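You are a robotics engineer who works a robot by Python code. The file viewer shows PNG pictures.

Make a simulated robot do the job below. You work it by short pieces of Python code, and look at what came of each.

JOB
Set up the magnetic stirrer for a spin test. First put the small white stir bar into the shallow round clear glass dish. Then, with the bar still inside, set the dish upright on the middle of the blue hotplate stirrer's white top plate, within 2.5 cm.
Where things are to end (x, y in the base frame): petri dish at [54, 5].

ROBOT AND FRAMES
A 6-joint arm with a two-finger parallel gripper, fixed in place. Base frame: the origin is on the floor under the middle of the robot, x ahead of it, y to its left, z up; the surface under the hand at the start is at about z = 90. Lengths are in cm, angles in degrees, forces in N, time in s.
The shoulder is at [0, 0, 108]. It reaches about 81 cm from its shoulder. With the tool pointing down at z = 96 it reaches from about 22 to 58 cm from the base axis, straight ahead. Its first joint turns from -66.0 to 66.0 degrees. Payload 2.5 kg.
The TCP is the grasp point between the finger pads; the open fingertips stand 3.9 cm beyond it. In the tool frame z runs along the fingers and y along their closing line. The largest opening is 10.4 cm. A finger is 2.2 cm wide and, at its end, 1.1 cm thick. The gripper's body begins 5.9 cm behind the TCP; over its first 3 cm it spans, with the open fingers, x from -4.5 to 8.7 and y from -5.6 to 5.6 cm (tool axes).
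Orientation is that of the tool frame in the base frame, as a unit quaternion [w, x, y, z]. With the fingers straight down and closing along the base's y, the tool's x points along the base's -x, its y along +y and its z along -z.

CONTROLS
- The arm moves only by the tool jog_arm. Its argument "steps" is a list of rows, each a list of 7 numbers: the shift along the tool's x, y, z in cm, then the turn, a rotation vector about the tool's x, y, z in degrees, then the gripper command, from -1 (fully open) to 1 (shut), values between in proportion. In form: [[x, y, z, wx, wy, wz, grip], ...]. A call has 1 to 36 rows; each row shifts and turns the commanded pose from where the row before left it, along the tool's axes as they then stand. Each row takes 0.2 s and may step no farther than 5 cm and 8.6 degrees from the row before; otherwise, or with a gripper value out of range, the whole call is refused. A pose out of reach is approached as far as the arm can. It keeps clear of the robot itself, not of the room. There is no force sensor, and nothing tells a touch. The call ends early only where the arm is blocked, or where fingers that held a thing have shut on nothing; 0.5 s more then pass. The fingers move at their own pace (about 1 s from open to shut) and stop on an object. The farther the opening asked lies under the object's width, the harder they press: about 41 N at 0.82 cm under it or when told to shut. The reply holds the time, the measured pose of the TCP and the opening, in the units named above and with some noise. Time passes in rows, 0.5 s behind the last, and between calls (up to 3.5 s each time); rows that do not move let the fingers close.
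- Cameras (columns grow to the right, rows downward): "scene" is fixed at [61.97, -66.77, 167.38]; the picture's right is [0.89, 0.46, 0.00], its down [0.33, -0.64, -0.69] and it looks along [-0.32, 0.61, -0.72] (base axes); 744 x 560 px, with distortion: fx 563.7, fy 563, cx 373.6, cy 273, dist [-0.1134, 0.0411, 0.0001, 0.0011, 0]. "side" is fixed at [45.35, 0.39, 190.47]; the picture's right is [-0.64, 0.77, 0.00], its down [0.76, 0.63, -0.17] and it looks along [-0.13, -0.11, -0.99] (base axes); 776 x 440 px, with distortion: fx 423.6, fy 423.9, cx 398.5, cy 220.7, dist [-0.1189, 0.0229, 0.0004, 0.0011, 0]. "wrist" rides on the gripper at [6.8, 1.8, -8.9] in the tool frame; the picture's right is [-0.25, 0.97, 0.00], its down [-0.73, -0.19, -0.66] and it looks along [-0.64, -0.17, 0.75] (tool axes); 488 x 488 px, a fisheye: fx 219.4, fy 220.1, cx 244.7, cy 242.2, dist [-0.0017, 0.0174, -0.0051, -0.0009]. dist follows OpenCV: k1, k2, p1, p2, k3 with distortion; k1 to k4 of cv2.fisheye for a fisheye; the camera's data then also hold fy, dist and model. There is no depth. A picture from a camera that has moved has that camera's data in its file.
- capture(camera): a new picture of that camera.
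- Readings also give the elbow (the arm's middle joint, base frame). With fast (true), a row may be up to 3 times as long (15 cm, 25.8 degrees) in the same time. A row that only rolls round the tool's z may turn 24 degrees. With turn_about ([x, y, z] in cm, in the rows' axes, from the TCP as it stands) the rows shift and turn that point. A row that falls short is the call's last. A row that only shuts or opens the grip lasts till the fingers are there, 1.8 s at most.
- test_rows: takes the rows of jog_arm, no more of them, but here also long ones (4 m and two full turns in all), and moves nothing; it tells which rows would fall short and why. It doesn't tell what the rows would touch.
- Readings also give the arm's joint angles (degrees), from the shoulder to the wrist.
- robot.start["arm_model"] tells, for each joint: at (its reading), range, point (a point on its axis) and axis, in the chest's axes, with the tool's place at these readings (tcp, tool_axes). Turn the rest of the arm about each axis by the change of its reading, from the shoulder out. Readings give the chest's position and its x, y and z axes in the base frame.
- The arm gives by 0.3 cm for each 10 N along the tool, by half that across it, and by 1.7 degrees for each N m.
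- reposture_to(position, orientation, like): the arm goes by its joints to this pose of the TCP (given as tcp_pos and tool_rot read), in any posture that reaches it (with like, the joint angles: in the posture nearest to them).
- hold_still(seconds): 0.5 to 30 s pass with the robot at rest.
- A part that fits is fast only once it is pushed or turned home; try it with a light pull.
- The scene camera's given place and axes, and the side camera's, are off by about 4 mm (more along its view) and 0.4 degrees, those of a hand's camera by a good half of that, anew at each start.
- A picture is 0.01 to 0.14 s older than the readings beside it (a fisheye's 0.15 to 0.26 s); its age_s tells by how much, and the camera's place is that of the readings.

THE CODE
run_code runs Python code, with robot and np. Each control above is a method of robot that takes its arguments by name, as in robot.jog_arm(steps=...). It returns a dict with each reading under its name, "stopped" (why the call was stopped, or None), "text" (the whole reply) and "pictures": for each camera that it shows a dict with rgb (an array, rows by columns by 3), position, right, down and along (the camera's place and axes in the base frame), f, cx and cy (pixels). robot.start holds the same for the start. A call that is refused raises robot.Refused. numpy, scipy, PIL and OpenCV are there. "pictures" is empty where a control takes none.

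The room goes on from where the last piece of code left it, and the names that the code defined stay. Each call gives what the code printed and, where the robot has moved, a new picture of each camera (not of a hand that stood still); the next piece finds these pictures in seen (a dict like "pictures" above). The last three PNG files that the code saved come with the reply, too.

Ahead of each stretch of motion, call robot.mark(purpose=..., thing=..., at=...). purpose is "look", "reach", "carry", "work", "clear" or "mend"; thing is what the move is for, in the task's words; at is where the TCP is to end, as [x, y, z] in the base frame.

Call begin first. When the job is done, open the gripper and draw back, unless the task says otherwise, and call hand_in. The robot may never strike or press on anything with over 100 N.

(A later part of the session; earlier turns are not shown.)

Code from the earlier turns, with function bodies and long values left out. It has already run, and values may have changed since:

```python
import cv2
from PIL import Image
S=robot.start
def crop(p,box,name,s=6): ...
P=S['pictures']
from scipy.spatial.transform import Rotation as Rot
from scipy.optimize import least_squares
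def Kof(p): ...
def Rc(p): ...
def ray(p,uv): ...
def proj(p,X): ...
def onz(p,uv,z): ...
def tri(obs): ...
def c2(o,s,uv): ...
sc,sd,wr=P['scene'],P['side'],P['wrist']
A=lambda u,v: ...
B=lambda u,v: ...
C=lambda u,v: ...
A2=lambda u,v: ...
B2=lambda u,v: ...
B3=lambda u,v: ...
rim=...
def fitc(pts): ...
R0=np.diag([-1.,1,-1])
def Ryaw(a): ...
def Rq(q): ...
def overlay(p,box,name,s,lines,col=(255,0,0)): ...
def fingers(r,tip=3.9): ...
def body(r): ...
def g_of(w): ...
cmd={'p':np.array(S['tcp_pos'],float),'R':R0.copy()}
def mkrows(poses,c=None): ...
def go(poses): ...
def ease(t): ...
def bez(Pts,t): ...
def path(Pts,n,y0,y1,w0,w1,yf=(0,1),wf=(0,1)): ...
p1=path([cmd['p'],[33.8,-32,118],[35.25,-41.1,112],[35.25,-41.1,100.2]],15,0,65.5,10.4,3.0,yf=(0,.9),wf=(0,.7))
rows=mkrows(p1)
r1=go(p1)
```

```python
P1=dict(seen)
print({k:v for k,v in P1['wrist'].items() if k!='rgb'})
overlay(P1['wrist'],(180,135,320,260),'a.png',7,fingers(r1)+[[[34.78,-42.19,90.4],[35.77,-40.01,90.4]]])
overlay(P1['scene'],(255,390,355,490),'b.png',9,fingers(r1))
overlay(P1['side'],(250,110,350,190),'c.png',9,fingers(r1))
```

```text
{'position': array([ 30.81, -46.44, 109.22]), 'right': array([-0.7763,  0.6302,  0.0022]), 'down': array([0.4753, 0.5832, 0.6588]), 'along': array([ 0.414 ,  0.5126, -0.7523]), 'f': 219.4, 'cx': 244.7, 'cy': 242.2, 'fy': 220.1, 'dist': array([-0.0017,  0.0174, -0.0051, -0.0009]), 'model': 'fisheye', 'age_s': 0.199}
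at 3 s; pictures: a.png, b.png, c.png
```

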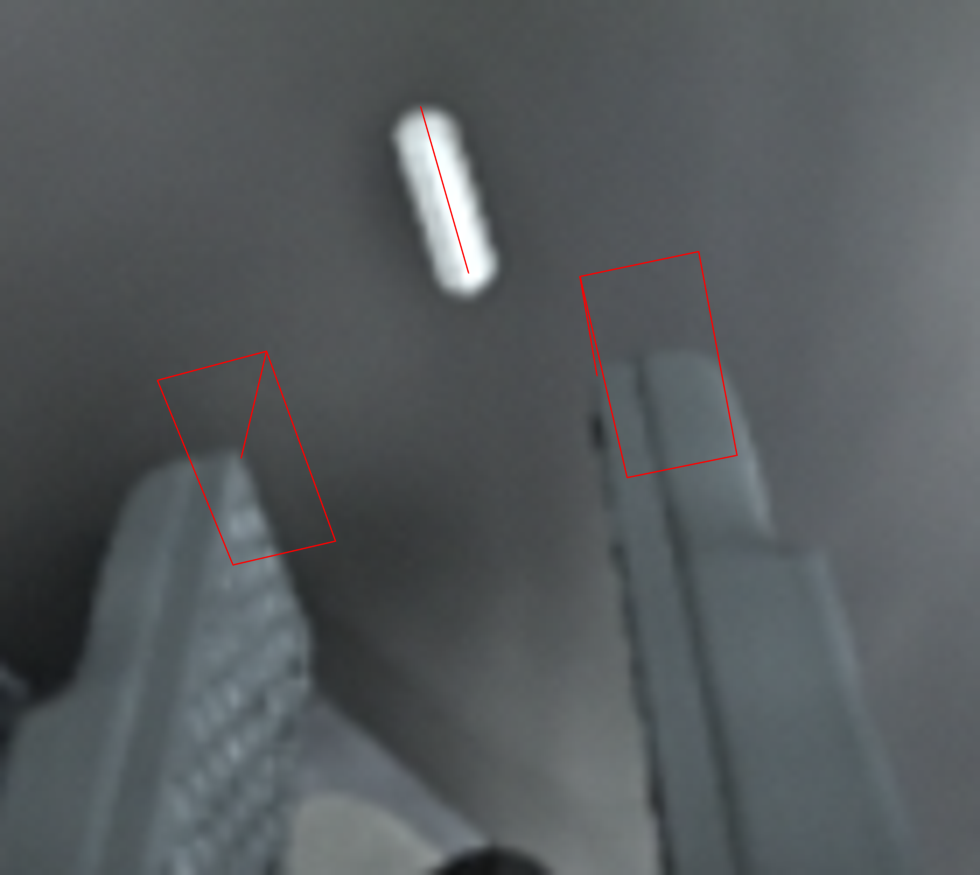

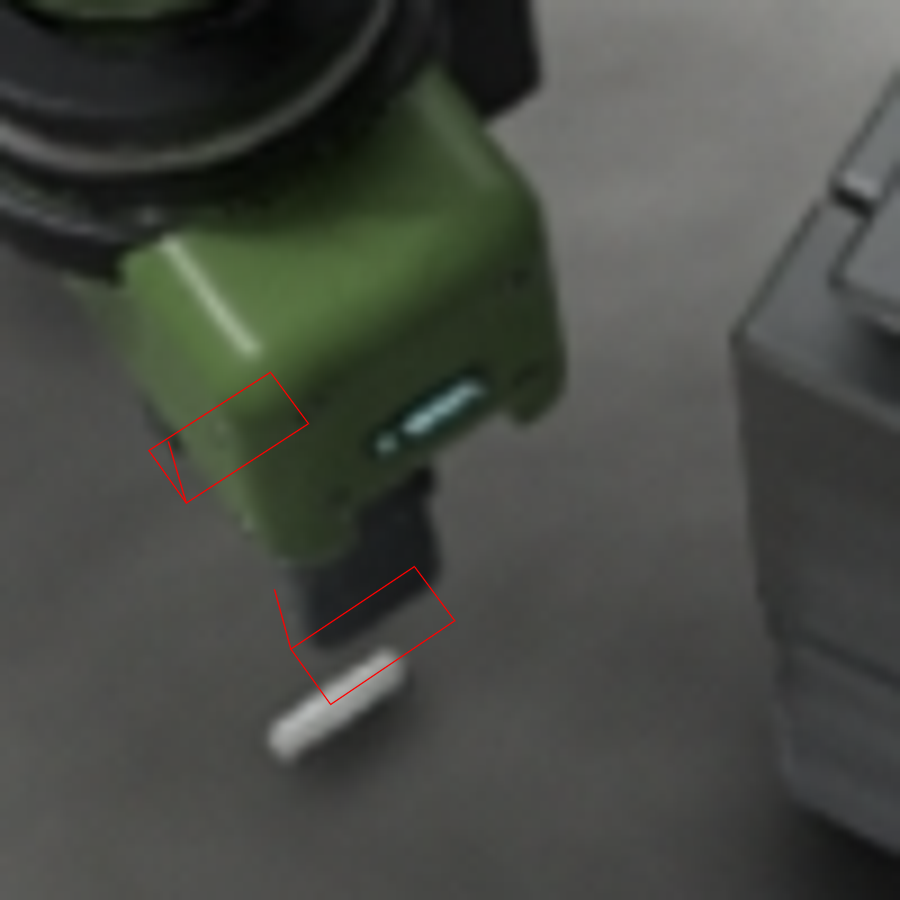

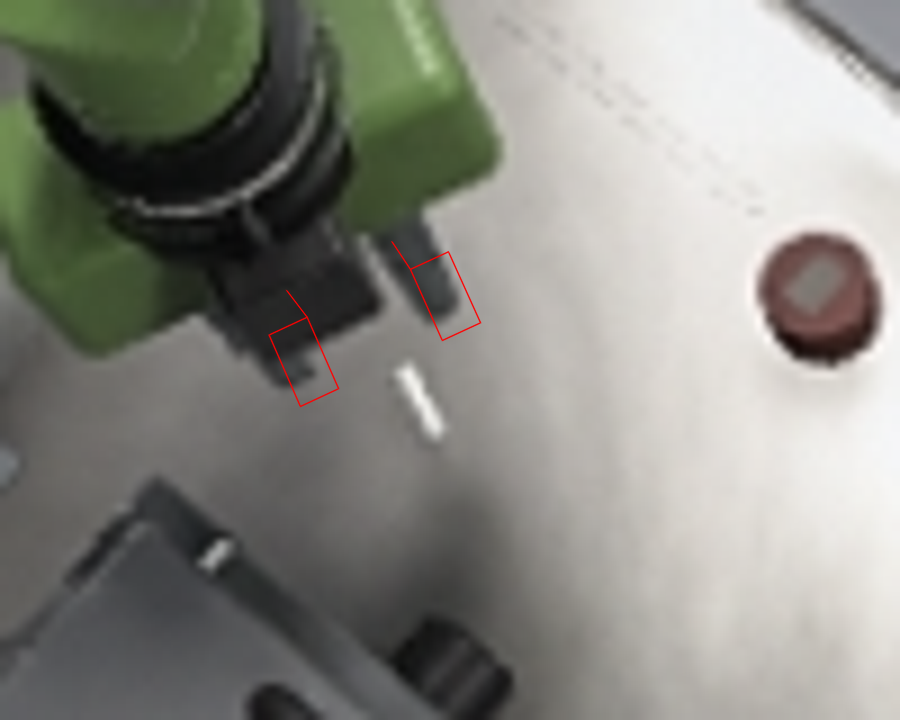

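```python
def toolcam(p,r):
    T=np.array(r['tcp_pos']);R=Rq(r['tool_rot']);q=dict(p)
    q['position']=R.T@(p['position']-T)
    for k in('right','down','along'): q[k]=R.T@p[k]
    return q
tc=toolcam(P1['wrist'],r1);print(tc['position'],toolcam(wr,S)['position'])
def onx(p,uv,x,ax=0):
    d=ray(p,uv);return (p['position']+d*(x-p['position'][ax])/d[ax]).round(2)
W=lambda u,v:c2((180,135),7,(u,v))
for n,q in dict(Lin=(240,452),Lpad=(195,457),Lout=(128,490),Lstep=(75,685),Rin=(600,365),Rpad=(638,358),Rout=(715,357),Rstep=(772,535)).items(): print(n,onx(tc,W(*q),1.1))
print('L far',onx(tc,W(312,635),-1.1),onx(tc,W(312,635),-1.49,1),onx(tc,W(240,452),-1.49,1))
print('bar',tri([(sc,A(263,890)),(sd,B(133,123)),(wr,C(141,450)),(P1['wrist'],W(446,201))]))
print('bar wrist only',tri([(wr,C(141,450)),(P1['wrist'],W(446,201))]))
for z in (90.2,90.35,90.5):
    a,b=onz(P1['wrist'],W(421,107),z),onz(P1['wrist'],W(472,296),z);print(z,a,b,(a+b)/2,np.linalg.norm(a-b),np.degrees(np.arctan2(*(b-a)[1::-1])),np.linalg.norm(onz(P1['wrist'],W(414,208),z)-onz(P1['wrist'],W(477,192),z)))
def enh(p,box,name,s,lo=None,hi=None):
    x0,y0,x1,y1=box;a=p['rgb'][y0:y1,x0:x1].astype(float)
    lo=np.percentile(a,1) if lo is None else lo;hi=np.percentile(a,99) if hi is None else hi
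    a=np.clip((a-lo)/(hi-lo)*255,0,255).astype(np.uint8)
    Image.fromarray(a).resize(((x1-x0)*s,(y1-y0)*s),Image.BICUBIC).save(name)
enh(wr,(300,150,440,310),'a.png',6,20,170)
enh(wr,(80,190,200,340),'b.png',6,20,170)
enh(P1['wrist'],(145,170,345,335),'c.png',5,20,170)
```

```text
[ 6.75162563  1.81870783 -9.0319075 ] [ 6.85  1.89 -8.9 ]
Lin [ 1.1  -1.51  2.  ]
Lpad [ 1.1  -1.93  2.12]
Lout [ 1.1  -2.49  1.84]
Lstep [ 1.1  -2.41 -0.8 ]
Rin [1.1  1.53 2.06]
Rpad [1.1  1.84 2.05]
Rout [1.1  2.44 1.79]
Rstep [ 1.1   2.45 -0.79]
L far [-1.1  -1.61  2.35] [-0.82 -1.49  1.95] [ 1.13 -1.49  1.94]
bar (array([ 35.29, -41.08,  90.6 ]), [array([0.1, 0. ]), array([ 0.2, -0.4]), array([0.5, 0.4]), array([-0.1, -0.4])])
bar wrist only (array([ 35.21, -41.08,  90.71]), [array([0.1, 0.3]), array([ 0.6, -0.5])])
90.2 [ 34.82297089 -42.12721569  90.2       ] [ 35.99780061 -39.64139052  90.2       ] [ 35.41038575 -40.88430311  90.2       ] 2.7494638867916943 64.70404037625993 0.8466200592098023
90.35 [ 34.79132286 -42.16122819  90.35      ] [ 35.95688736 -39.69500731  90.35      ] [ 35.37410511 -40.92811775  90.35      ] 2.727780417652959 64.7040403762598 0.8399432448627254
90.5 [ 34.75967482 -42.19524068  90.5       ] [ 35.9159741  -39.74862411  90.5       ] [ 35.33782446 -40.97193239  90.5       ] 2.706096948514227 64.70404037625988 0.8332664305156449
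at 3 s; pictures: a.png, b.png, c.png
```

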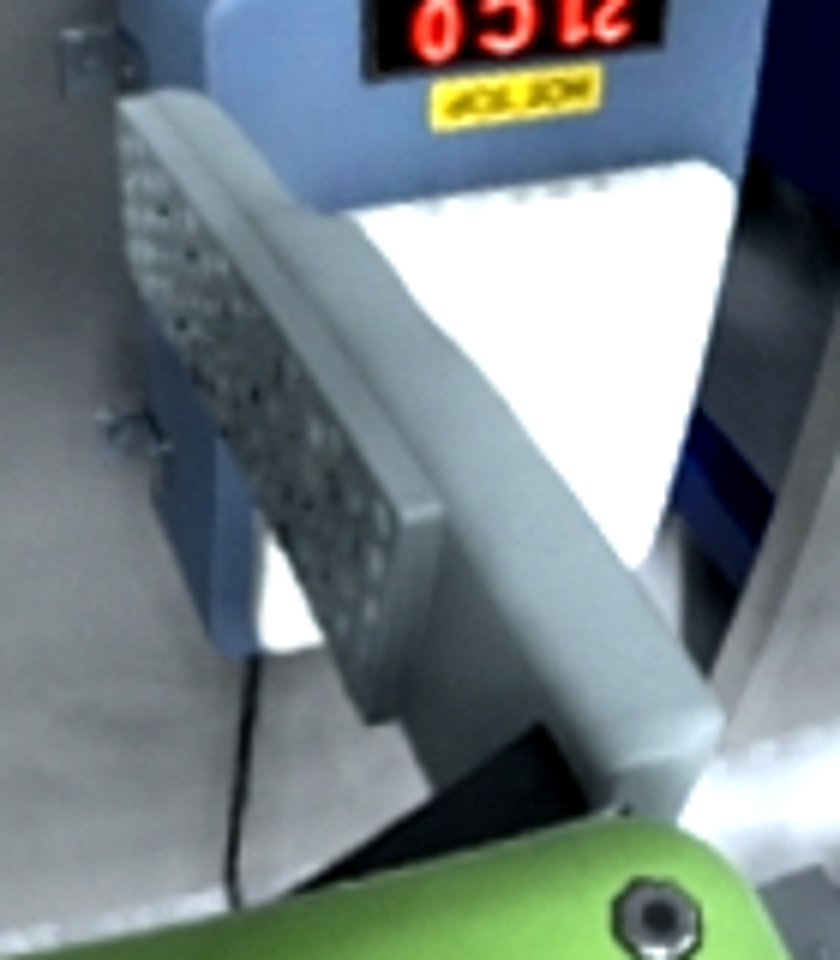

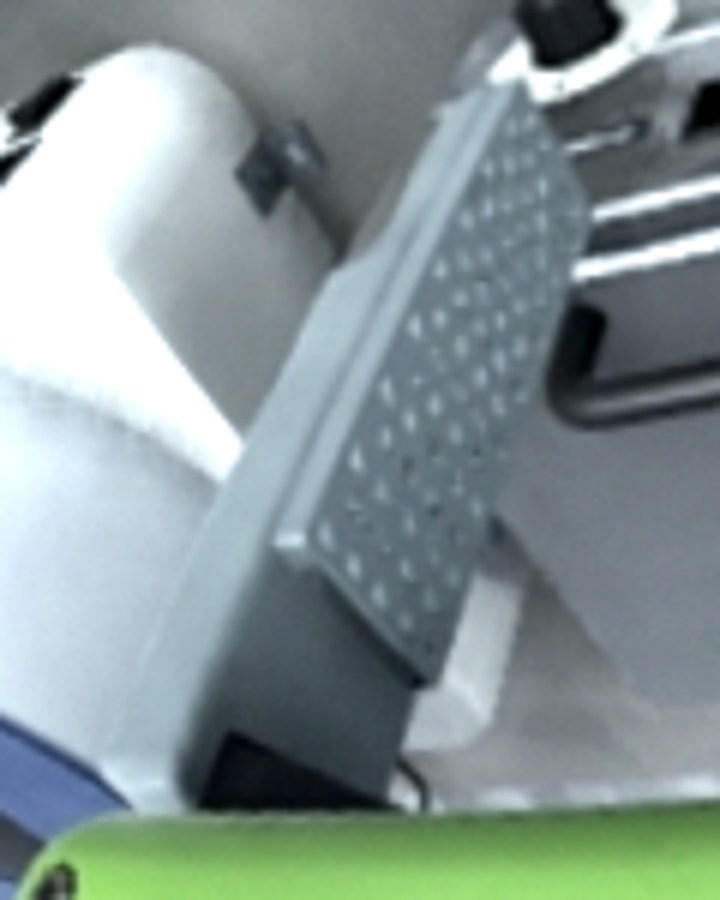

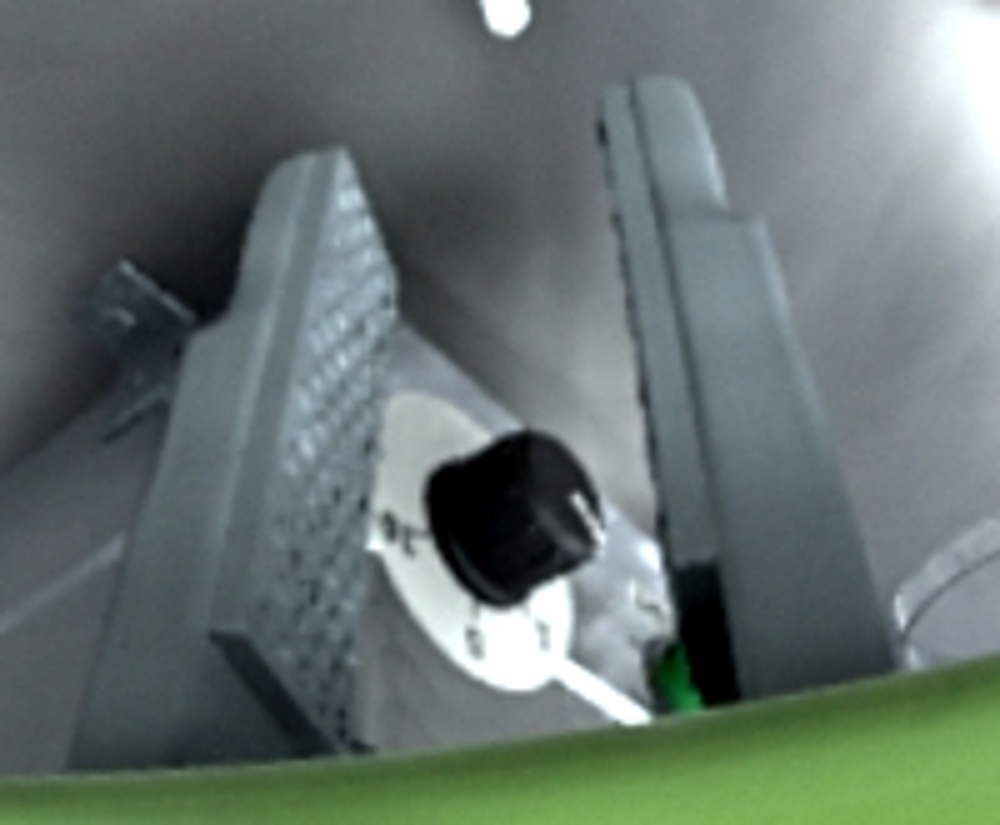

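```python
caps=[robot.capture(camera='wrist') for i in range(6)]
print(caps[0].keys())
for c in caps: print(c.get('tcp_pos'),c.get('tool_rot'),c.get('width'),c['pictures']['wrist']['position'],c['pictures']['wrist']['along'], c.get('clock'))
tc0=dict(tc);tc0['position']=np.array([6.8,1.83,-8.93])
for n,q in dict(Rtip=c2((300,150),6,(118,100)),Rtop=c2((300,150),6,(402,520)),Rtop2=c2((300,150),6,(442,512)),Ltip=c2((80,190),6,(522,78)),Ltop=c2((80,190),6,(306,542)),Ltop2=c2((80,190),6,(276,541)),
  nRtip=c2((145,170),5,(603,87)),nRtop=c2((145,170),5,(675,568)),nRtop2=c2((145,170),5,(718,560)),nLtip=c2((145,170),5,(345,147)),nLtop=c2((145,170),5,(246,634)),nLtop2=c2((145,170),5,(210,632))).items(): print(n,onx(tc0,q,1.1),onx(tc0,q,1.0))
print('far top',onx(tc0,c2((300,150),6,(368,724)),-1.0),onx(tc0,c2((80,190),6,(432,684)),-1.0))
avg=dict(caps[-1]['pictures']['wrist']);avg['rgb']=np.mean([c['pictures']['wrist']['rgb'] for c in caps],0).astype(np.uint8)
for k in('position','right','down','along'): avg[k]=np.mean([c['pictures']['wrist'][k] for c in caps],0)
w1=avg
crop(w1,(222,142,266,186),'a.png',20)
enh(w1,(40,135,200,300),'b.png',6)
enh(w1,(305,135,405,315),'c.png',6)
```

```text
dict_keys(['stopped', 'text', 'taken', 'pictures'])
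None None None [ 30.81 -46.44 109.22] [ 0.414   0.5126 -0.7523] None
None None None [ 30.81 -46.44 109.22] [ 0.414   0.5126 -0.7523] None
None None None [ 30.81 -46.44 109.22] [ 0.414   0.5126 -0.7523] None
None None None [ 30.81 -46.44 109.22] [ 0.414   0.5126 -0.7523] None
None None None [ 30.81 -46.44 109.22] [ 0.414   0.5126 -0.7523] None
None None None [ 30.81 -46.44 109.22] [ 0.414   0.5126 -0.7523] None
Rtip [1.1  5.12 3.62] [1.   5.17 3.84]
Rtop [ 1.1   5.09 -3.19] [ 1.    5.15 -3.09]
Rtop2 [ 1.1   5.38 -3.19] [ 1.    5.44 -3.09]
Ltip [ 1.1  -5.18  3.54] [ 1.   -5.3   3.76]
Ltop [ 1.1  -5.08 -3.23] [ 1.   -5.2  -3.13]
Ltop2 [ 1.1  -5.43 -3.17] [ 1.   -5.56 -3.07]
nRtip [1.1  1.53 2.23] [1.   1.53 2.42]
nRtop [ 1.1   1.52 -4.52] [ 1.    1.51 -4.45]
nRtop2 [ 1.1   1.8  -4.52] [ 1.    1.8  -4.45]
nLtip [ 1.1  -1.55  2.22] [ 1.   -1.6   2.42]
nLtop [ 1.1  -1.52 -4.54] [ 1.   -1.58 -4.47]
nLtop2 [ 1.1  -1.82 -4.49] [ 1.   -1.89 -4.41]
far top [-1.    5.15 -3.11] [-1.   -5.26 -3.11]
at 3 s; pictures: a.png, b.png, c.png
```

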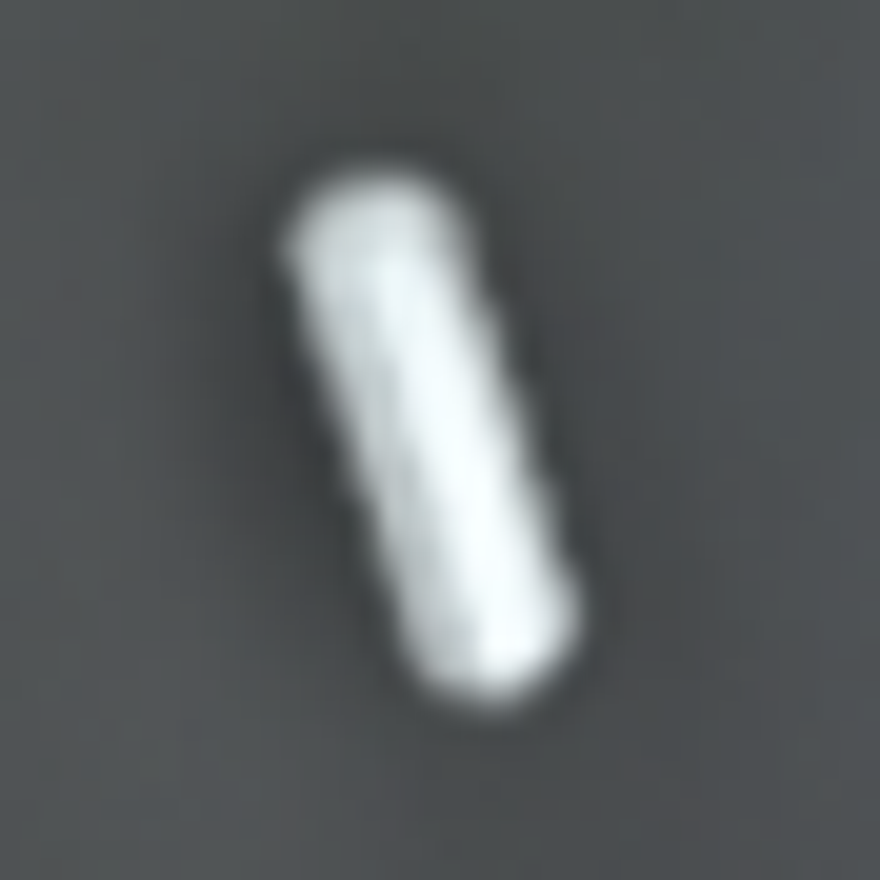

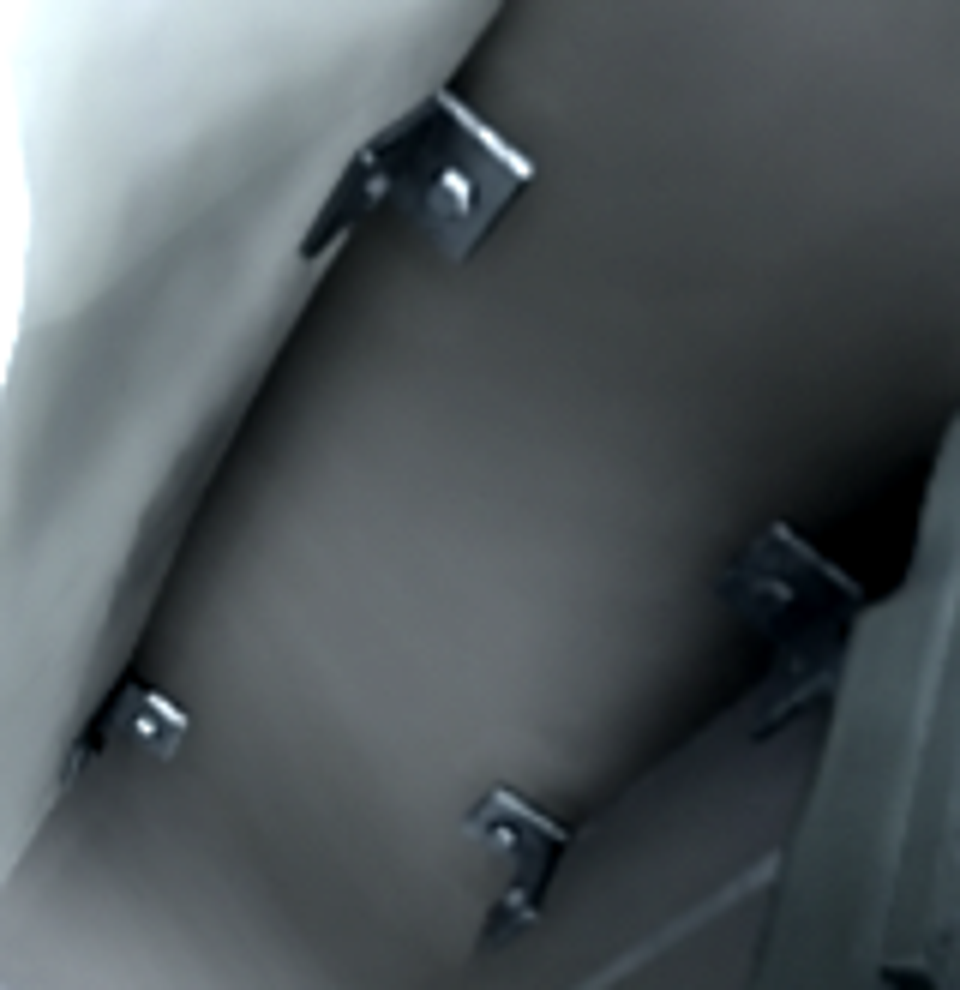

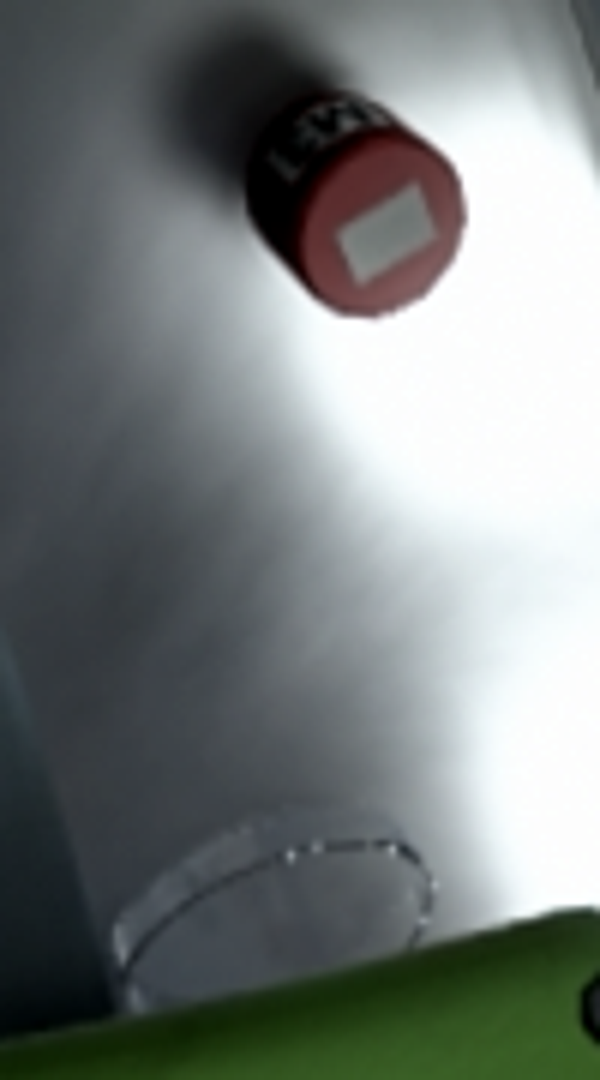

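```python
def avgcap(cam,n=6):
    cs=[robot.capture(camera=cam)['pictures'][cam] for i in range(n)]
    a=dict(cs[-1]);a['rgb']=np.mean([c['rgb'] for c in cs],0).round().astype(np.uint8);return a
s1=avgcap('scene');d1=avgcap('side')
enh(s1,(345,475,475,555),'a.png',8)
enh(d1,(180,130,310,235),'b.png',8)
enh(s1,(245,380,315,485),'c.png',10)
```

```text
at 3 s; pictures: a.png, b.png, c.png
```

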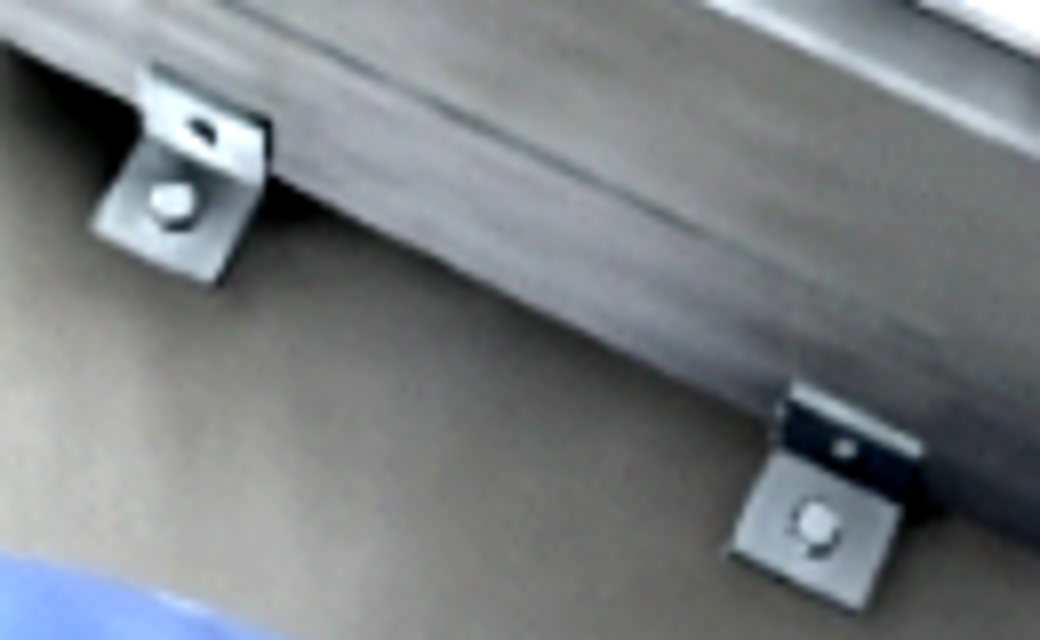

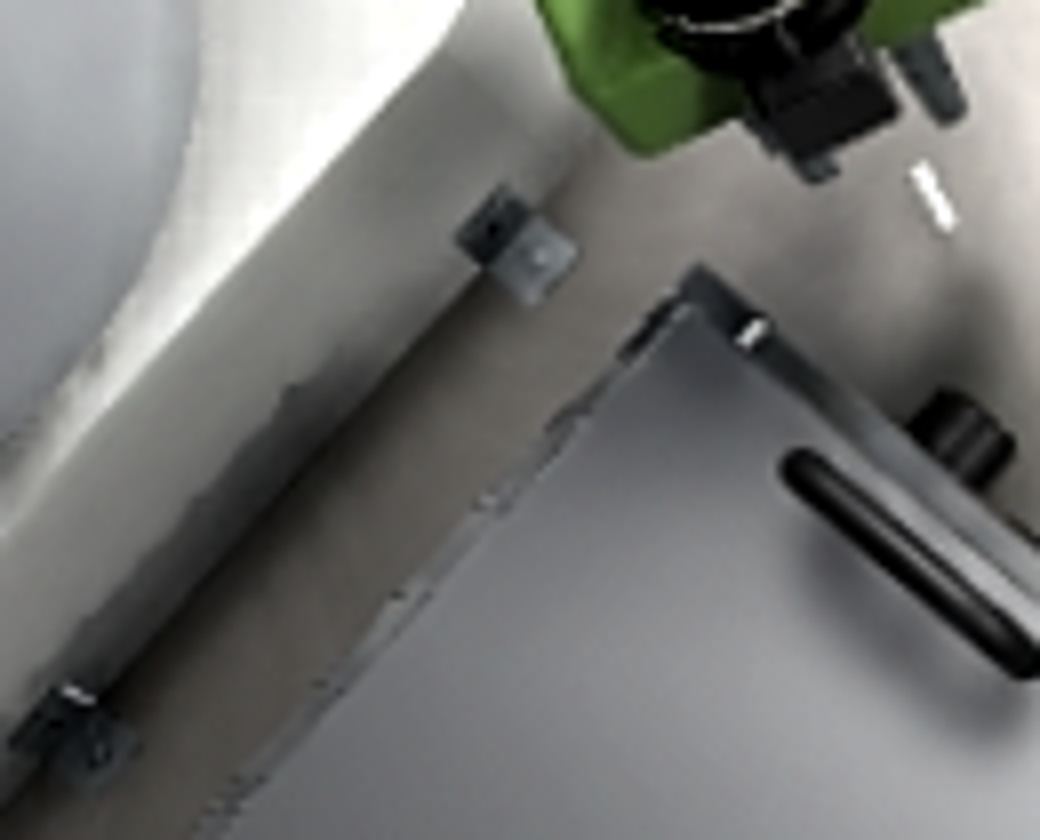

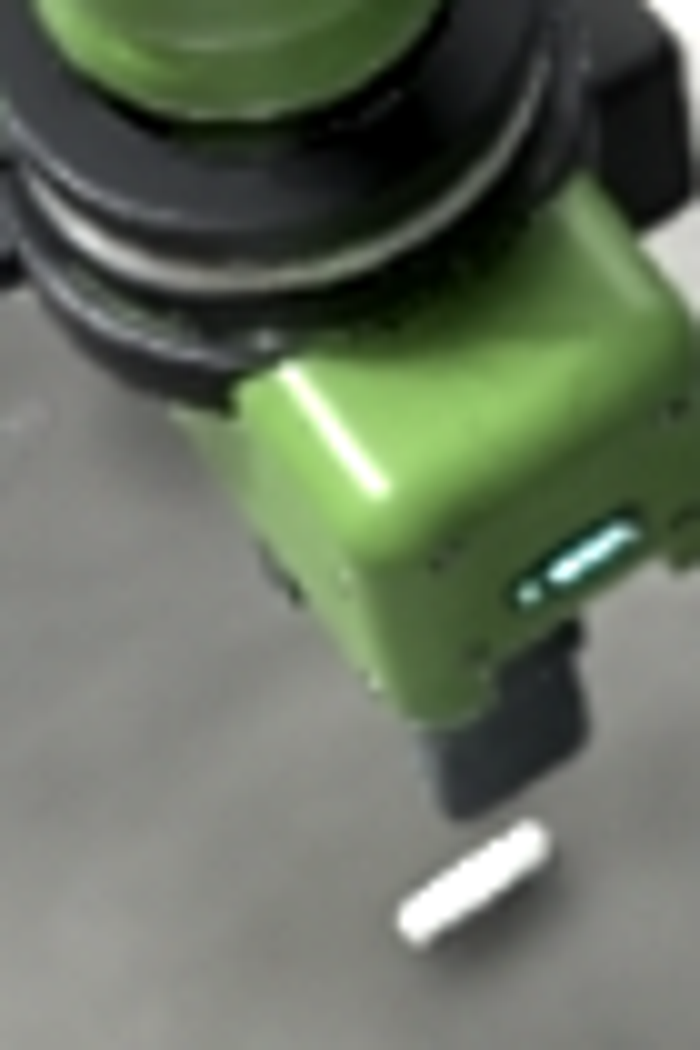

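```python
def tipz(w): return 3.9-0.182*(10.4-w)
E=lambda u,v:c2((345,475),8,(u,v));F=lambda u,v:c2((180,130),8,(u,v));G=lambda u,v:c2((40,135),6,(u,v));H=lambda u,v:c2((305,135),6,(u,v))
cams={'sc':sc,'sd':sd,'w0':wr,'w1':w1}
reads={'w0':S,'w1':r1}
feats={
'bar':{'sc':c2((245,380),10,(473,883)),'sd':F(934,196),'w0':C(141,450),'w1':c2((222,142),20,(432,436))},
'red':{'sc':A(128,548),'w0':C(173,189),'w1':H(387,233),'sd':c2((250,110),9,(816,286))},
'b1':{'sc':E(173,203),'w1':G(772,595)},
'b2':{'sc':E(817,522),'w1':G(503,836)},
'b3':{'sd':F(537,259),'w1':G(452,195),'w0':c2((80,190),6,(298,152))},
'b4':{'sd':F(94,748),'w1':G(146,728)},
'b1c':{'sc':E(92,228),'w1':G(779,523)},
'b2c':{'sc':E(728,548),'w1':G(498,785)},
'b3c':{'sd':F(580,252),'w1':G(535,172)},
'hot':{'sc':A2(318,297),'sd':B2(569,291),'w0':c2((300,150),6,(517,98))},
'bc1':{'sc':A(483,687),'sd':B3(385,120)},
'bc2':{'sc':A(855,96),'sd':B3(768,437),'w0':C(783,627)},
'green':{'w0':C(513,521),'sd':B3(662,334)},
'dish':{'sc':proj(sc,[34.16,-15.4,91]),'sd':proj(sd,[34.39,-15.54,91]),'w0':proj(wr,[34.12,-15.63,91])},
'p0':{'sc':A2(317,458),'sd':B2(374,217)},'p1':{'sc':A2(482,158),'sd':B2(682,480)},'p2':{'sc':A2(935,306),'sd':B2(422,793)},'p3':{'sc':A2(804,640),'sd':B2(114,524)},
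}
# pad corners in the wrist view: (pixel, sx, sy, top?, width)
pads=[(c2((300,150),6,(118,100)),1,1,0,10.4),(c2((300,150),6,(402,520)),1,1,1,10.4),(c2((80,190),6,(522,78)),1,-1,0,10.4),(c2((80,190),6,(306,542)),1,-1,1,10.4),
(c2((300,150),6,(368,724)),-1,1,1,10.4),(c2((80,190),6,(432,684)),-1,-1,1,10.4),(c2((80,190),6,(592,205)),-1,-1,0,10.4),(c2((300,150),6,(126,262)),-1,1,0,10.4),
(c2((145,170),5,(603,87)),1,1,0,3),(c2((145,170),5,(675,568)),1,1,1,3),(c2((145,170),5,(345,147)),1,-1,0,3),(c2((145,170),5,(246,634)),1,-1,1,3)]
# tool-fixed features seen by the scene camera (status light)
toolf={'led':[('sc','w0',c2((280,80),5,(201,462))),('sc','w1',c2((245,380),10,(529,594)))]}
def adj(p,d):
    R=Rc(p);q=dict(p);q['position']=p['position']+R@d[:3];R2=R@Rot.from_rotvec(d[3:],degrees=True).as_matrix()
    q['right'],q['down'],q['along']=R2.T;return q
tcm=dict(tc);tcm['position']=np.array([6.8,1.82,-8.92])
def bundle():
    names=list(feats);ws=[k for k in cams if k[0]=='w']
    X0=np.concatenate([np.zeros(18+6*len(ws)),[1.0,3.85,-3.1,0]]+[tri([(cams[c],u) for c,u in feats[n].items()])[0] for n in names])
    o=18+6*len(ws)
    def unpack(x):
        cs={'sc':adj(sc,x[:6]),'sd':adj(sd,x[6:12])}
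        for i,k in enumerate(ws): cs[k]=adj(cams[k],x[12:18]+x[18+6*i:24+6*i])
        return cs,dict(zip(names,x[o+4:].reshape(-1,3)))
    def res(x):
        cs,X=unpack(x);r=[x[:12]/np.tile([.25,.25,.45,.25,.25,.25],2),x[12:18]/[.13,.13,.22,.15,.15,.15],x[18:o]/np.tile([.05,.05,.05,.12,.12,.12],len(ws))]
        for n in names:
            for c,u in feats[n].items(): r.append((proj(cs[c],X[n])-u)/.4)
        t=adj(tcm,x[12:18]);hx,zt,zp,dy=x[o:o+4]
        for u,sx,sy,top,w in pads: r.append((proj(t,[sx*hx,sy*(w/2+dy),(zp if top else zt)+tipz(w)-3.9])-u)/.7)
        r.append([(hx-1.05)/.08,(zt-3.87)/.06,dy/.04])
        zs=np.array([X[k][2] for k in('b1','b2','b3','b4')]);r.append((zs-zs.mean())/.02)
        zs=np.array([X[k][2] for k in('b1c','b2c','b3c')]);r.append((zs-zs.mean())/.02)
        zs=np.array([X[k][2] for k in('p0','p1','p2','p3')]);r.append((zs-zs.mean())/.05)
        return np.concatenate(r)
    r=least_squares(res,X0,loss='soft_l1');cov=np.linalg.inv(r.jac.T@r.jac);sg=np.sqrt(np.diag(cov))
    cs,X=unpack(r.x);print('cost',r.cost,len(r.fun)-len(X0));print(r.x[:18].round(2).reshape(3,6),r.x[o:o+4].round(2))
    for i,n in enumerate(names): print(n,X[n].round(2),sg[o+4+3*i:o+7+3*i].round(2))
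    return cs,X,r.x
cs,X,xx=bundle()
```

```text
cost 17.47439174149084 68
[[ 0.17 -0.07 -0.17  0.04 -0.05  0.11]
 [-0.13 -0.08 -0.04 -0.01  0.12  0.11]
 [ 0.05 -0.07 -0.11 -0.18  0.07  0.04]] [ 1.    3.87 -3.08  0.07]
bar [ 35.23 -41.05  90.65] [0.07 0.08 0.16]
red [ 26.04 -34.14  92.28] [0.08 0.08 0.14]
b1 [ 46.92 -40.21  90.62] [0.09 0.09 0.15]
b2 [ 58.93 -40.15  90.62] [0.12 0.1  0.16]
b3 [ 44.71 -49.46  90.62] [0.1  0.09 0.16]
b4 [ 64.97 -49.56  90.62] [0.17 0.12 0.16]
b1c [ 45.8  -41.08  90.2 ] [0.09 0.09 0.16]
b2c [ 57.77 -41.07  90.2 ] [0.12 0.1  0.16]
b3c [ 43.57 -48.61  90.2 ] [0.1  0.09 0.16]
hot [42.5   4.92 98.54] [0.12 0.16 0.22]
bc1 [ 42.17 -38.73 104.93] [0.1  0.1  0.18]
bc2 [ 42.12 -17.1  104.86] [0.09 0.08 0.15]
green [ 41.22 -25.84  95.47] [0.12 0.12 0.32]
dish [ 34.23 -15.49  91.3 ] [0.11 0.12 0.22]
p0 [45.51 -3.47 99.56] [0.14 0.17 0.22]
p1 [45.52 13.58 99.58] [0.15 0.2  0.22]
p2 [62.43 13.41 99.59] [0.17 0.21 0.23]
p3 [62.2  -3.67 99.56] [0.15 0.15 0.22]
at 3 s; pictures: none, as the robot has not moved
```

```python
robot.mark(purpose='reach',thing='stir bar',at=[35.25,-41.08,92.4])
r2=go(path([cmd['p'],[35.25,-41.08,92.8]],7,65.5,65.2,3.0,1.8,wf=(0,.4)))
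w2=avgcap('wrist')
crop(w2,(205,160,305,260),'a.png',10)
```

```text
clock: 5.1
tcp_pos: [35.37, -41.35, 92.59]
tool_rot: [0.001, -0.537, 0.844, 0.002]
width: 1.75
joint angles: [49.5, 57.2, 0.0, 60.6, -20.4, 73.5, -135.0]
elbow: [19.3, -21.9, 123.74]
joints allow a turn about the tool's z of: [300.0, -30.0]
chest position: [0.01, -0.13, 107.96]
chest axes: [[1.0, 0.0, 0.0], [0.0, 1.0, 0.0], [0.0, 0.0, 1.0]] | stopped: None
at 5 s; pictures: scene, wrist, side, a.png
```

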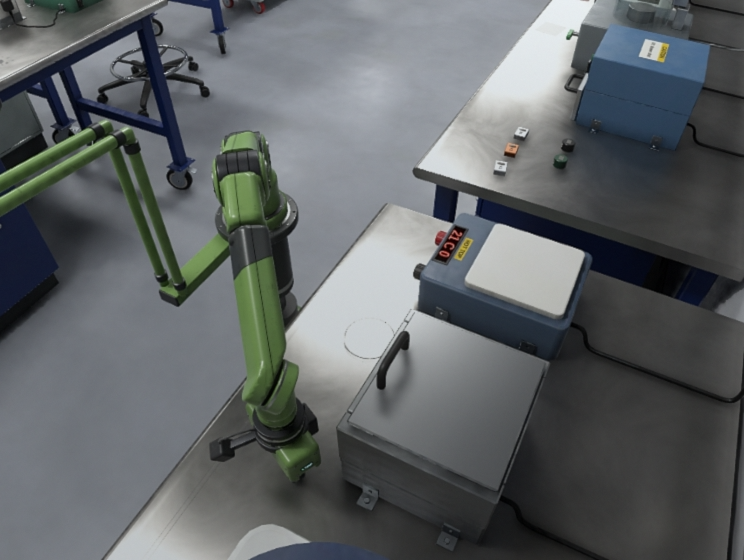

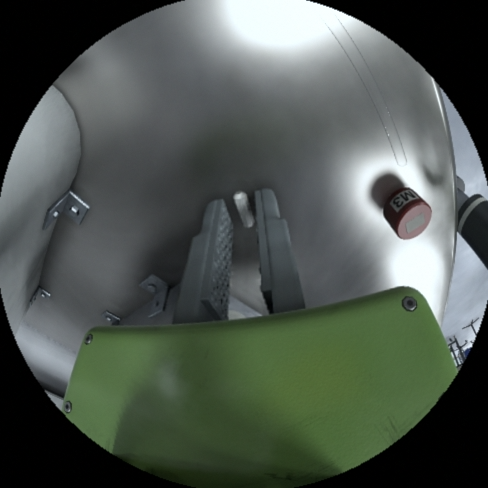

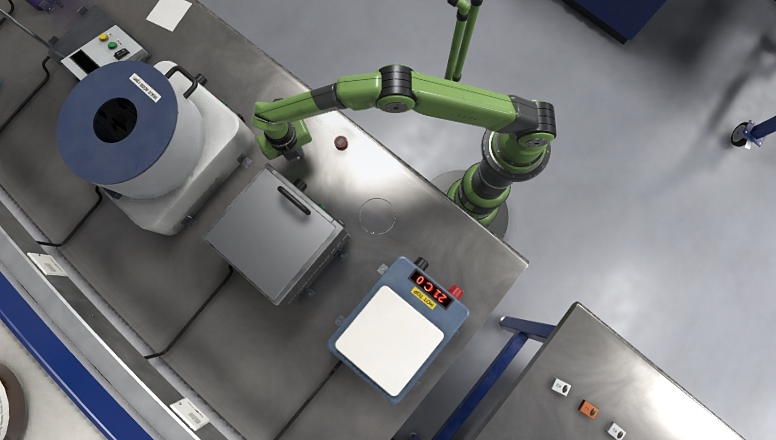

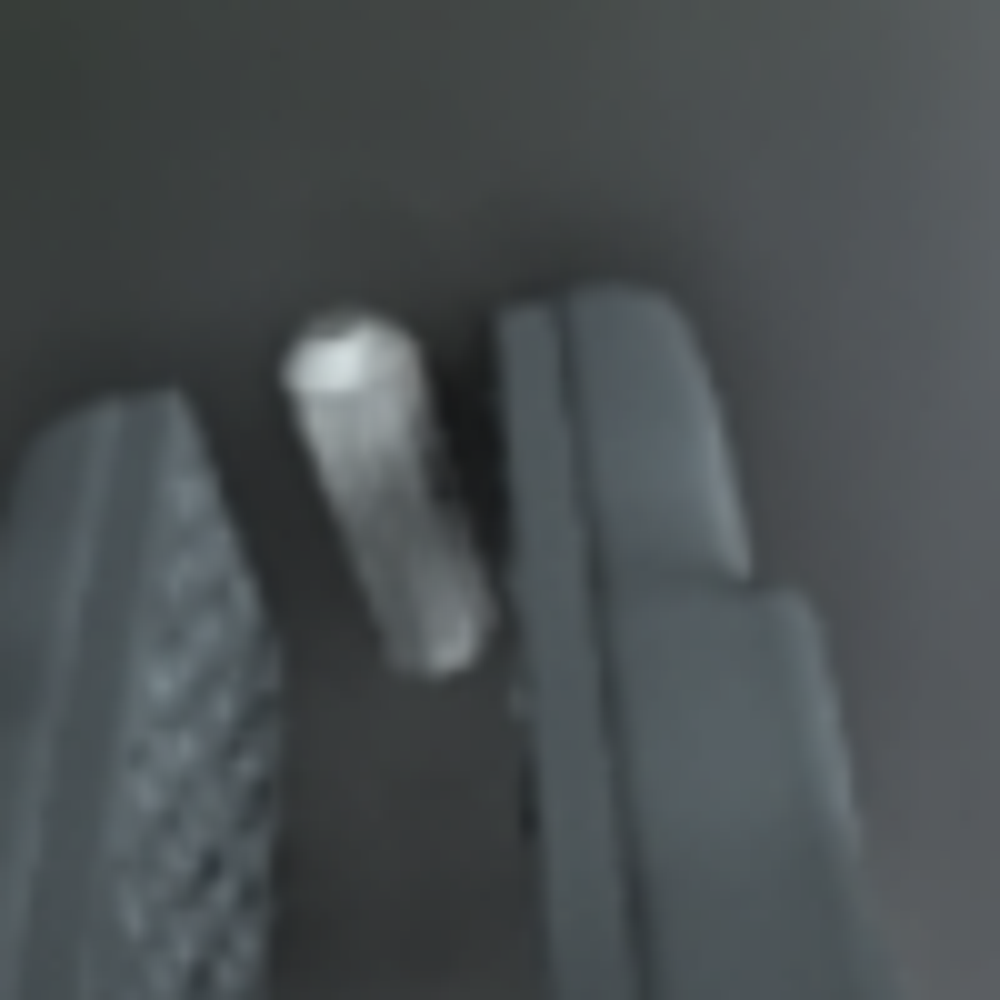

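```python
print(w2['position'],toolcam(w2,r2)['position'],seen['wrist']['position'])
am=S['arm_model']
def fk(r):
    q=np.array(r['joint angles'])-am['at'];p=np.array(am['tcp'],float);R=np.array(am['tool_axes']).T
    for i in reversed(range(7)):
        ax=np.array(am['axis'][i]);n=np.linalg.norm(ax)
        if n<.5: continue
        Q=Rot.from_rotvec(ax/n*q[i],degrees=True).as_matrix();o=np.array(am['point'][i]);p=o+Q@(p-o);R=Q@R
    return (p+[0,0,108]).round(2),Rot.from_matrix(R@R0.T).as_rotvec(degrees=True).round(2)
for r in(S,r1,r2):print(fk(r),r['tcp_pos'])
enh(w2,(25,175,185,335),'b.png',6)
enh(w2,(370,170,450,250),'c.png',10)
```

```text
[ 30.9  -46.71 101.44] [ 6.71501236  1.79852491 -8.8716919 ] [ 30.9  -46.71 101.44]
(array([ 33.07, -17.93, 121.58]), array([ 0.01, -0.07, -0.03])) [33.08, -18.0, 121.59]
(array([ 35.32, -41.03, 100.23]), array([ 2.600e-01, -3.000e-02,  6.552e+01])) [35.26, -41.01, 100.21]
(array([ 35.28, -41.28,  92.56]), array([ 2.300e-01, -4.000e-02,  6.499e+01])) [35.37, -41.35, 92.59]
at 5 s; pictures: b.png, c.png
```

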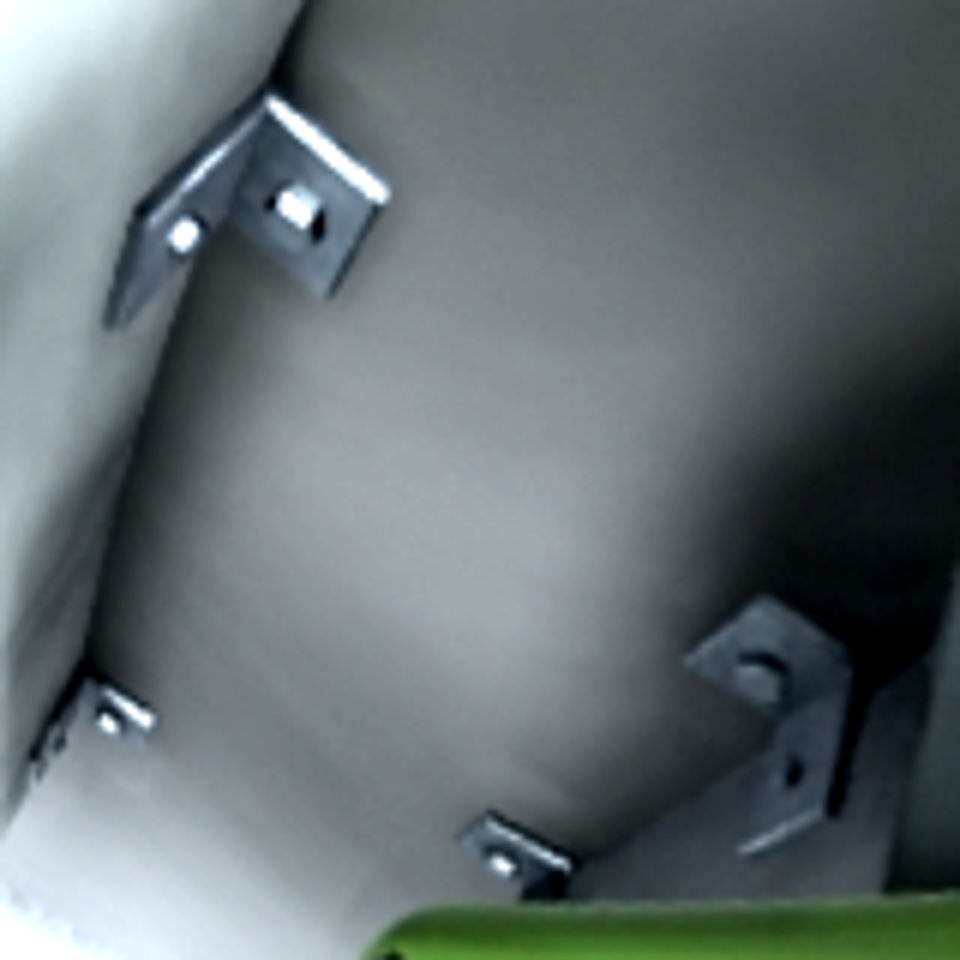

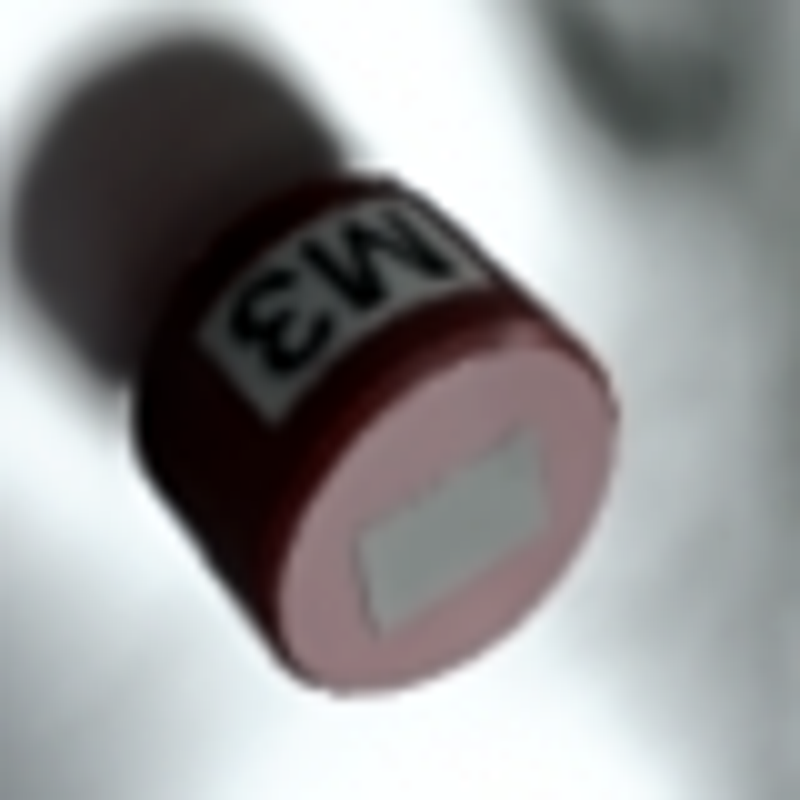

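```python
G2=lambda u,v:c2((25,175),6,(u,v));W2=lambda u,v:c2((205,160),10,(u,v))
cams['w2']=w2
for n,u in dict(bar=W2(397,500),red=c2((370,170),10,(457,531)),b1=G2(759,682),b2=G2(501,865),b3=G2(293,213),b4=G2(106,724),b1c=G2(766,594),b2c=G2(490,814),b3c=G2(388,200)).items(): feats[n]['w2']=u
pads+= [(W2(497,308),1,1,0,1.78),(W2(183,388),1,-1,0,1.78)]
cs,X,xx=bundle()
t=adj(tcm,xx[12:18])
def intool(k,Xw): return (t['position']+Rc(t)@(Rc(cs[k]).T@(Xw-cs[k]['position']))).round(2)
print('bar in tool',intool('w2',X['bar']),'tips',tipz(1.78), 'bracket top level',intool('w2',np.r_[X['bar'][:2],X['b1c'][2]]))
print(xx[18:36].round(2).reshape(-1,6))
# bracket thickness
a=onz(cs['w2'],G2(388,200),X['b3c'][2]);print(a,[ (dz,((proj(cs['w2'],a-[0,0,dz])-[25,175]+.5)*6).round()) for dz in(0,.1,.2,.3)])
```

```text
cost 35.03191426608435 90
[[ 0.2  -0.03 -0.45  0.01 -0.02  0.08]
 [-0.09 -0.05 -0.3  -0.06  0.1   0.11]
 [ 0.04 -0.07 -0.11 -0.19  0.1   0.04]] [ 1.    3.88 -3.08  0.07]
bar [ 35.29 -41.12  90.39] [0.08 0.08 0.15]
red [ 26.06 -34.16  92.04] [0.08 0.09 0.14]
b1 [ 47.07 -40.26  90.38] [0.11 0.09 0.16]
b2 [ 59.11 -40.21  90.37] [0.14 0.1  0.16]
b3 [ 44.8  -49.62  90.37] [0.11 0.1  0.16]
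b4 [ 65.22 -49.7   90.38] [0.18 0.12 0.16]
b1c [ 45.89 -41.12  89.9 ] [0.1  0.09 0.16]
b2c [ 57.95 -41.12  89.9 ] [0.13 0.1  0.16]
b3c [ 43.78 -48.72  89.91] [0.12 0.1  0.16]
hot [42.61  5.07 98.38] [0.13 0.17 0.22]
bc1 [ 42.27 -38.8  104.78] [0.11 0.1  0.18]
bc2 [ 42.21 -17.07 104.72] [0.1  0.09 0.15]
green [ 41.32 -25.85  95.24] [0.12 0.12 0.32]
dish [ 34.3  -15.44  91.07] [0.11 0.12 0.22]
p0 [45.63 -3.38 99.4 ] [0.14 0.17 0.22]
p1 [45.64 13.75 99.41] [0.15 0.21 0.23]
p2 [62.62 13.59 99.43] [0.18 0.22 0.23]
p3 [62.39 -3.57 99.39] [0.15 0.16 0.22]
bar in tool [-0.1   0.07  2.31] tips 2.3311599999999997 bracket top level [-0.09  0.06  2.8 ]
[[ 0.01 -0.01  0.02 -0.04  0.02 -0.01]
 [-0.06 -0.08  0.03  0.09 -0.06 -0.04]
 [ 0.07  0.06 -0.15 -0.15  0.06 -0.  ]]
[ 43.88678283 -48.68406026  89.90786271] [(0, array([389., 201.])), (0.1, array([392., 196.])), (0.2, array([396., 192.])), (0.3, array([400., 187.]))]
at 5 s; pictures: none, as the robot has not moved
```

```python
for it in range(6):
    d=xx[30:36].copy();cams['w2']=adj(cams['w2'],d*1.5 if it<4 else d)
    import io,contextlib
    with contextlib.redirect_stdout(io.StringIO()): cs,X,xx=bundle()
cs,X,xx=bundle()
t=adj(tcm,xx[12:18])
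print(cams['w2']['position'],w2['position'])
print('bar in tool',intool('w2',X['bar']),'tips',tipz(1.78), 'table level',intool('w2',np.r_[X['bar'][:2],X['b1c'][2]]))
print(xx[18:36].round(2).reshape(-1,6))
print(r2['pictures'].keys())
if 'wrist' in r2['pictures']: crop(r2['pictures']['wrist'],(205,160,305,260),'a.png',10)
```

```text
cost 26.7874336879388 90
[[ 0.17 -0.07 -0.18  0.04 -0.05  0.1 ]
 [-0.11 -0.08 -0.04 -0.01  0.11  0.11]
 [ 0.05 -0.06 -0.11 -0.17  0.08  0.05]] [ 1.    3.87 -3.08  0.06]
bar [ 35.23 -41.04  90.62] [0.06 0.06 0.13]
red [ 26.04 -34.13  92.28] [0.06 0.07 0.11]
b1 [ 46.95 -40.2   90.62] [0.08 0.07 0.13]
b2 [ 58.94 -40.14  90.61] [0.11 0.08 0.13]
b3 [ 44.67 -49.5   90.6 ] [0.09 0.07 0.13]
b4 [ 64.98 -49.58  90.61] [0.15 0.1  0.13]
b1c [ 45.78 -41.05  90.14] [0.08 0.07 0.13]
b2c [ 57.78 -41.04  90.14] [0.11 0.08 0.13]
b3c [ 43.66 -48.59  90.15] [0.1  0.07 0.13]
hot [42.51  4.93 98.55] [0.12 0.15 0.21]
bc1 [ 42.18 -38.73 104.93] [0.09 0.09 0.17]
bc2 [ 42.12 -17.09 104.86] [0.08 0.08 0.14]
green [ 41.23 -25.84  95.45] [0.11 0.12 0.31]
dish [ 34.23 -15.48  91.29] [0.1  0.11 0.2 ]
p0 [45.52 -3.47 99.57] [0.13 0.16 0.21]
p1 [45.52 13.58 99.59] [0.14 0.19 0.21]
p2 [62.43 13.41 99.6 ] [0.16 0.2  0.22]
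p3 [62.2  -3.66 99.56] [0.13 0.15 0.21]
[ 30.75195198 -46.6606282  101.74624484] [ 30.9  -46.71 101.44]
bar in tool [-0.07  0.07  2.27] tips 2.3311599999999997 table level [-0.07  0.06  2.74]
[[ 0.01 -0.01  0.01 -0.05 -0.01 -0.04]
 [ 0.    0.   -0.01 -0.02 -0.   -0.02]
 [-0.    0.   -0.   -0.01  0.    0.  ]]
dict_keys([])
at 5 s; pictures: none, as the robot has not moved
```

```python
robot.mark(purpose='reach',thing='stir bar',at=[35.25,-41.08,92.38])
Rg=cmd['R']
r3=go([([35.25,-41.08,z],Rg,w) for z,w in[(92.6,1.25),(92.47,1.25),(92.38,0.25),(92.38,0.25),(92.38,0.25)]])
w3=avgcap('wrist')
crop(w3,(205,160,305,260),'a.png',10)
```

```text
clock: 6.7
tcp_pos: [35.22, -41.17, 92.24]
tool_rot: [0.001, -0.537, 0.844, 0.001]
width: 0.77
joint angles: [49.4, 57.0, 0.0, 61.5, -20.1, 72.4, -134.6]
elbow: [18.85, -22.47, 123.9]
joints allow a turn about the tool's z of: [300.0, -30.0]
chest position: [0.01, -0.13, 107.96]
chest axes: [[1.0, 0.0, 0.0], [0.0, 1.0, 0.0], [0.0, 0.0, 1.0]] | stopped: None
at 7 s; pictures: scene, wrist, side, a.png
```

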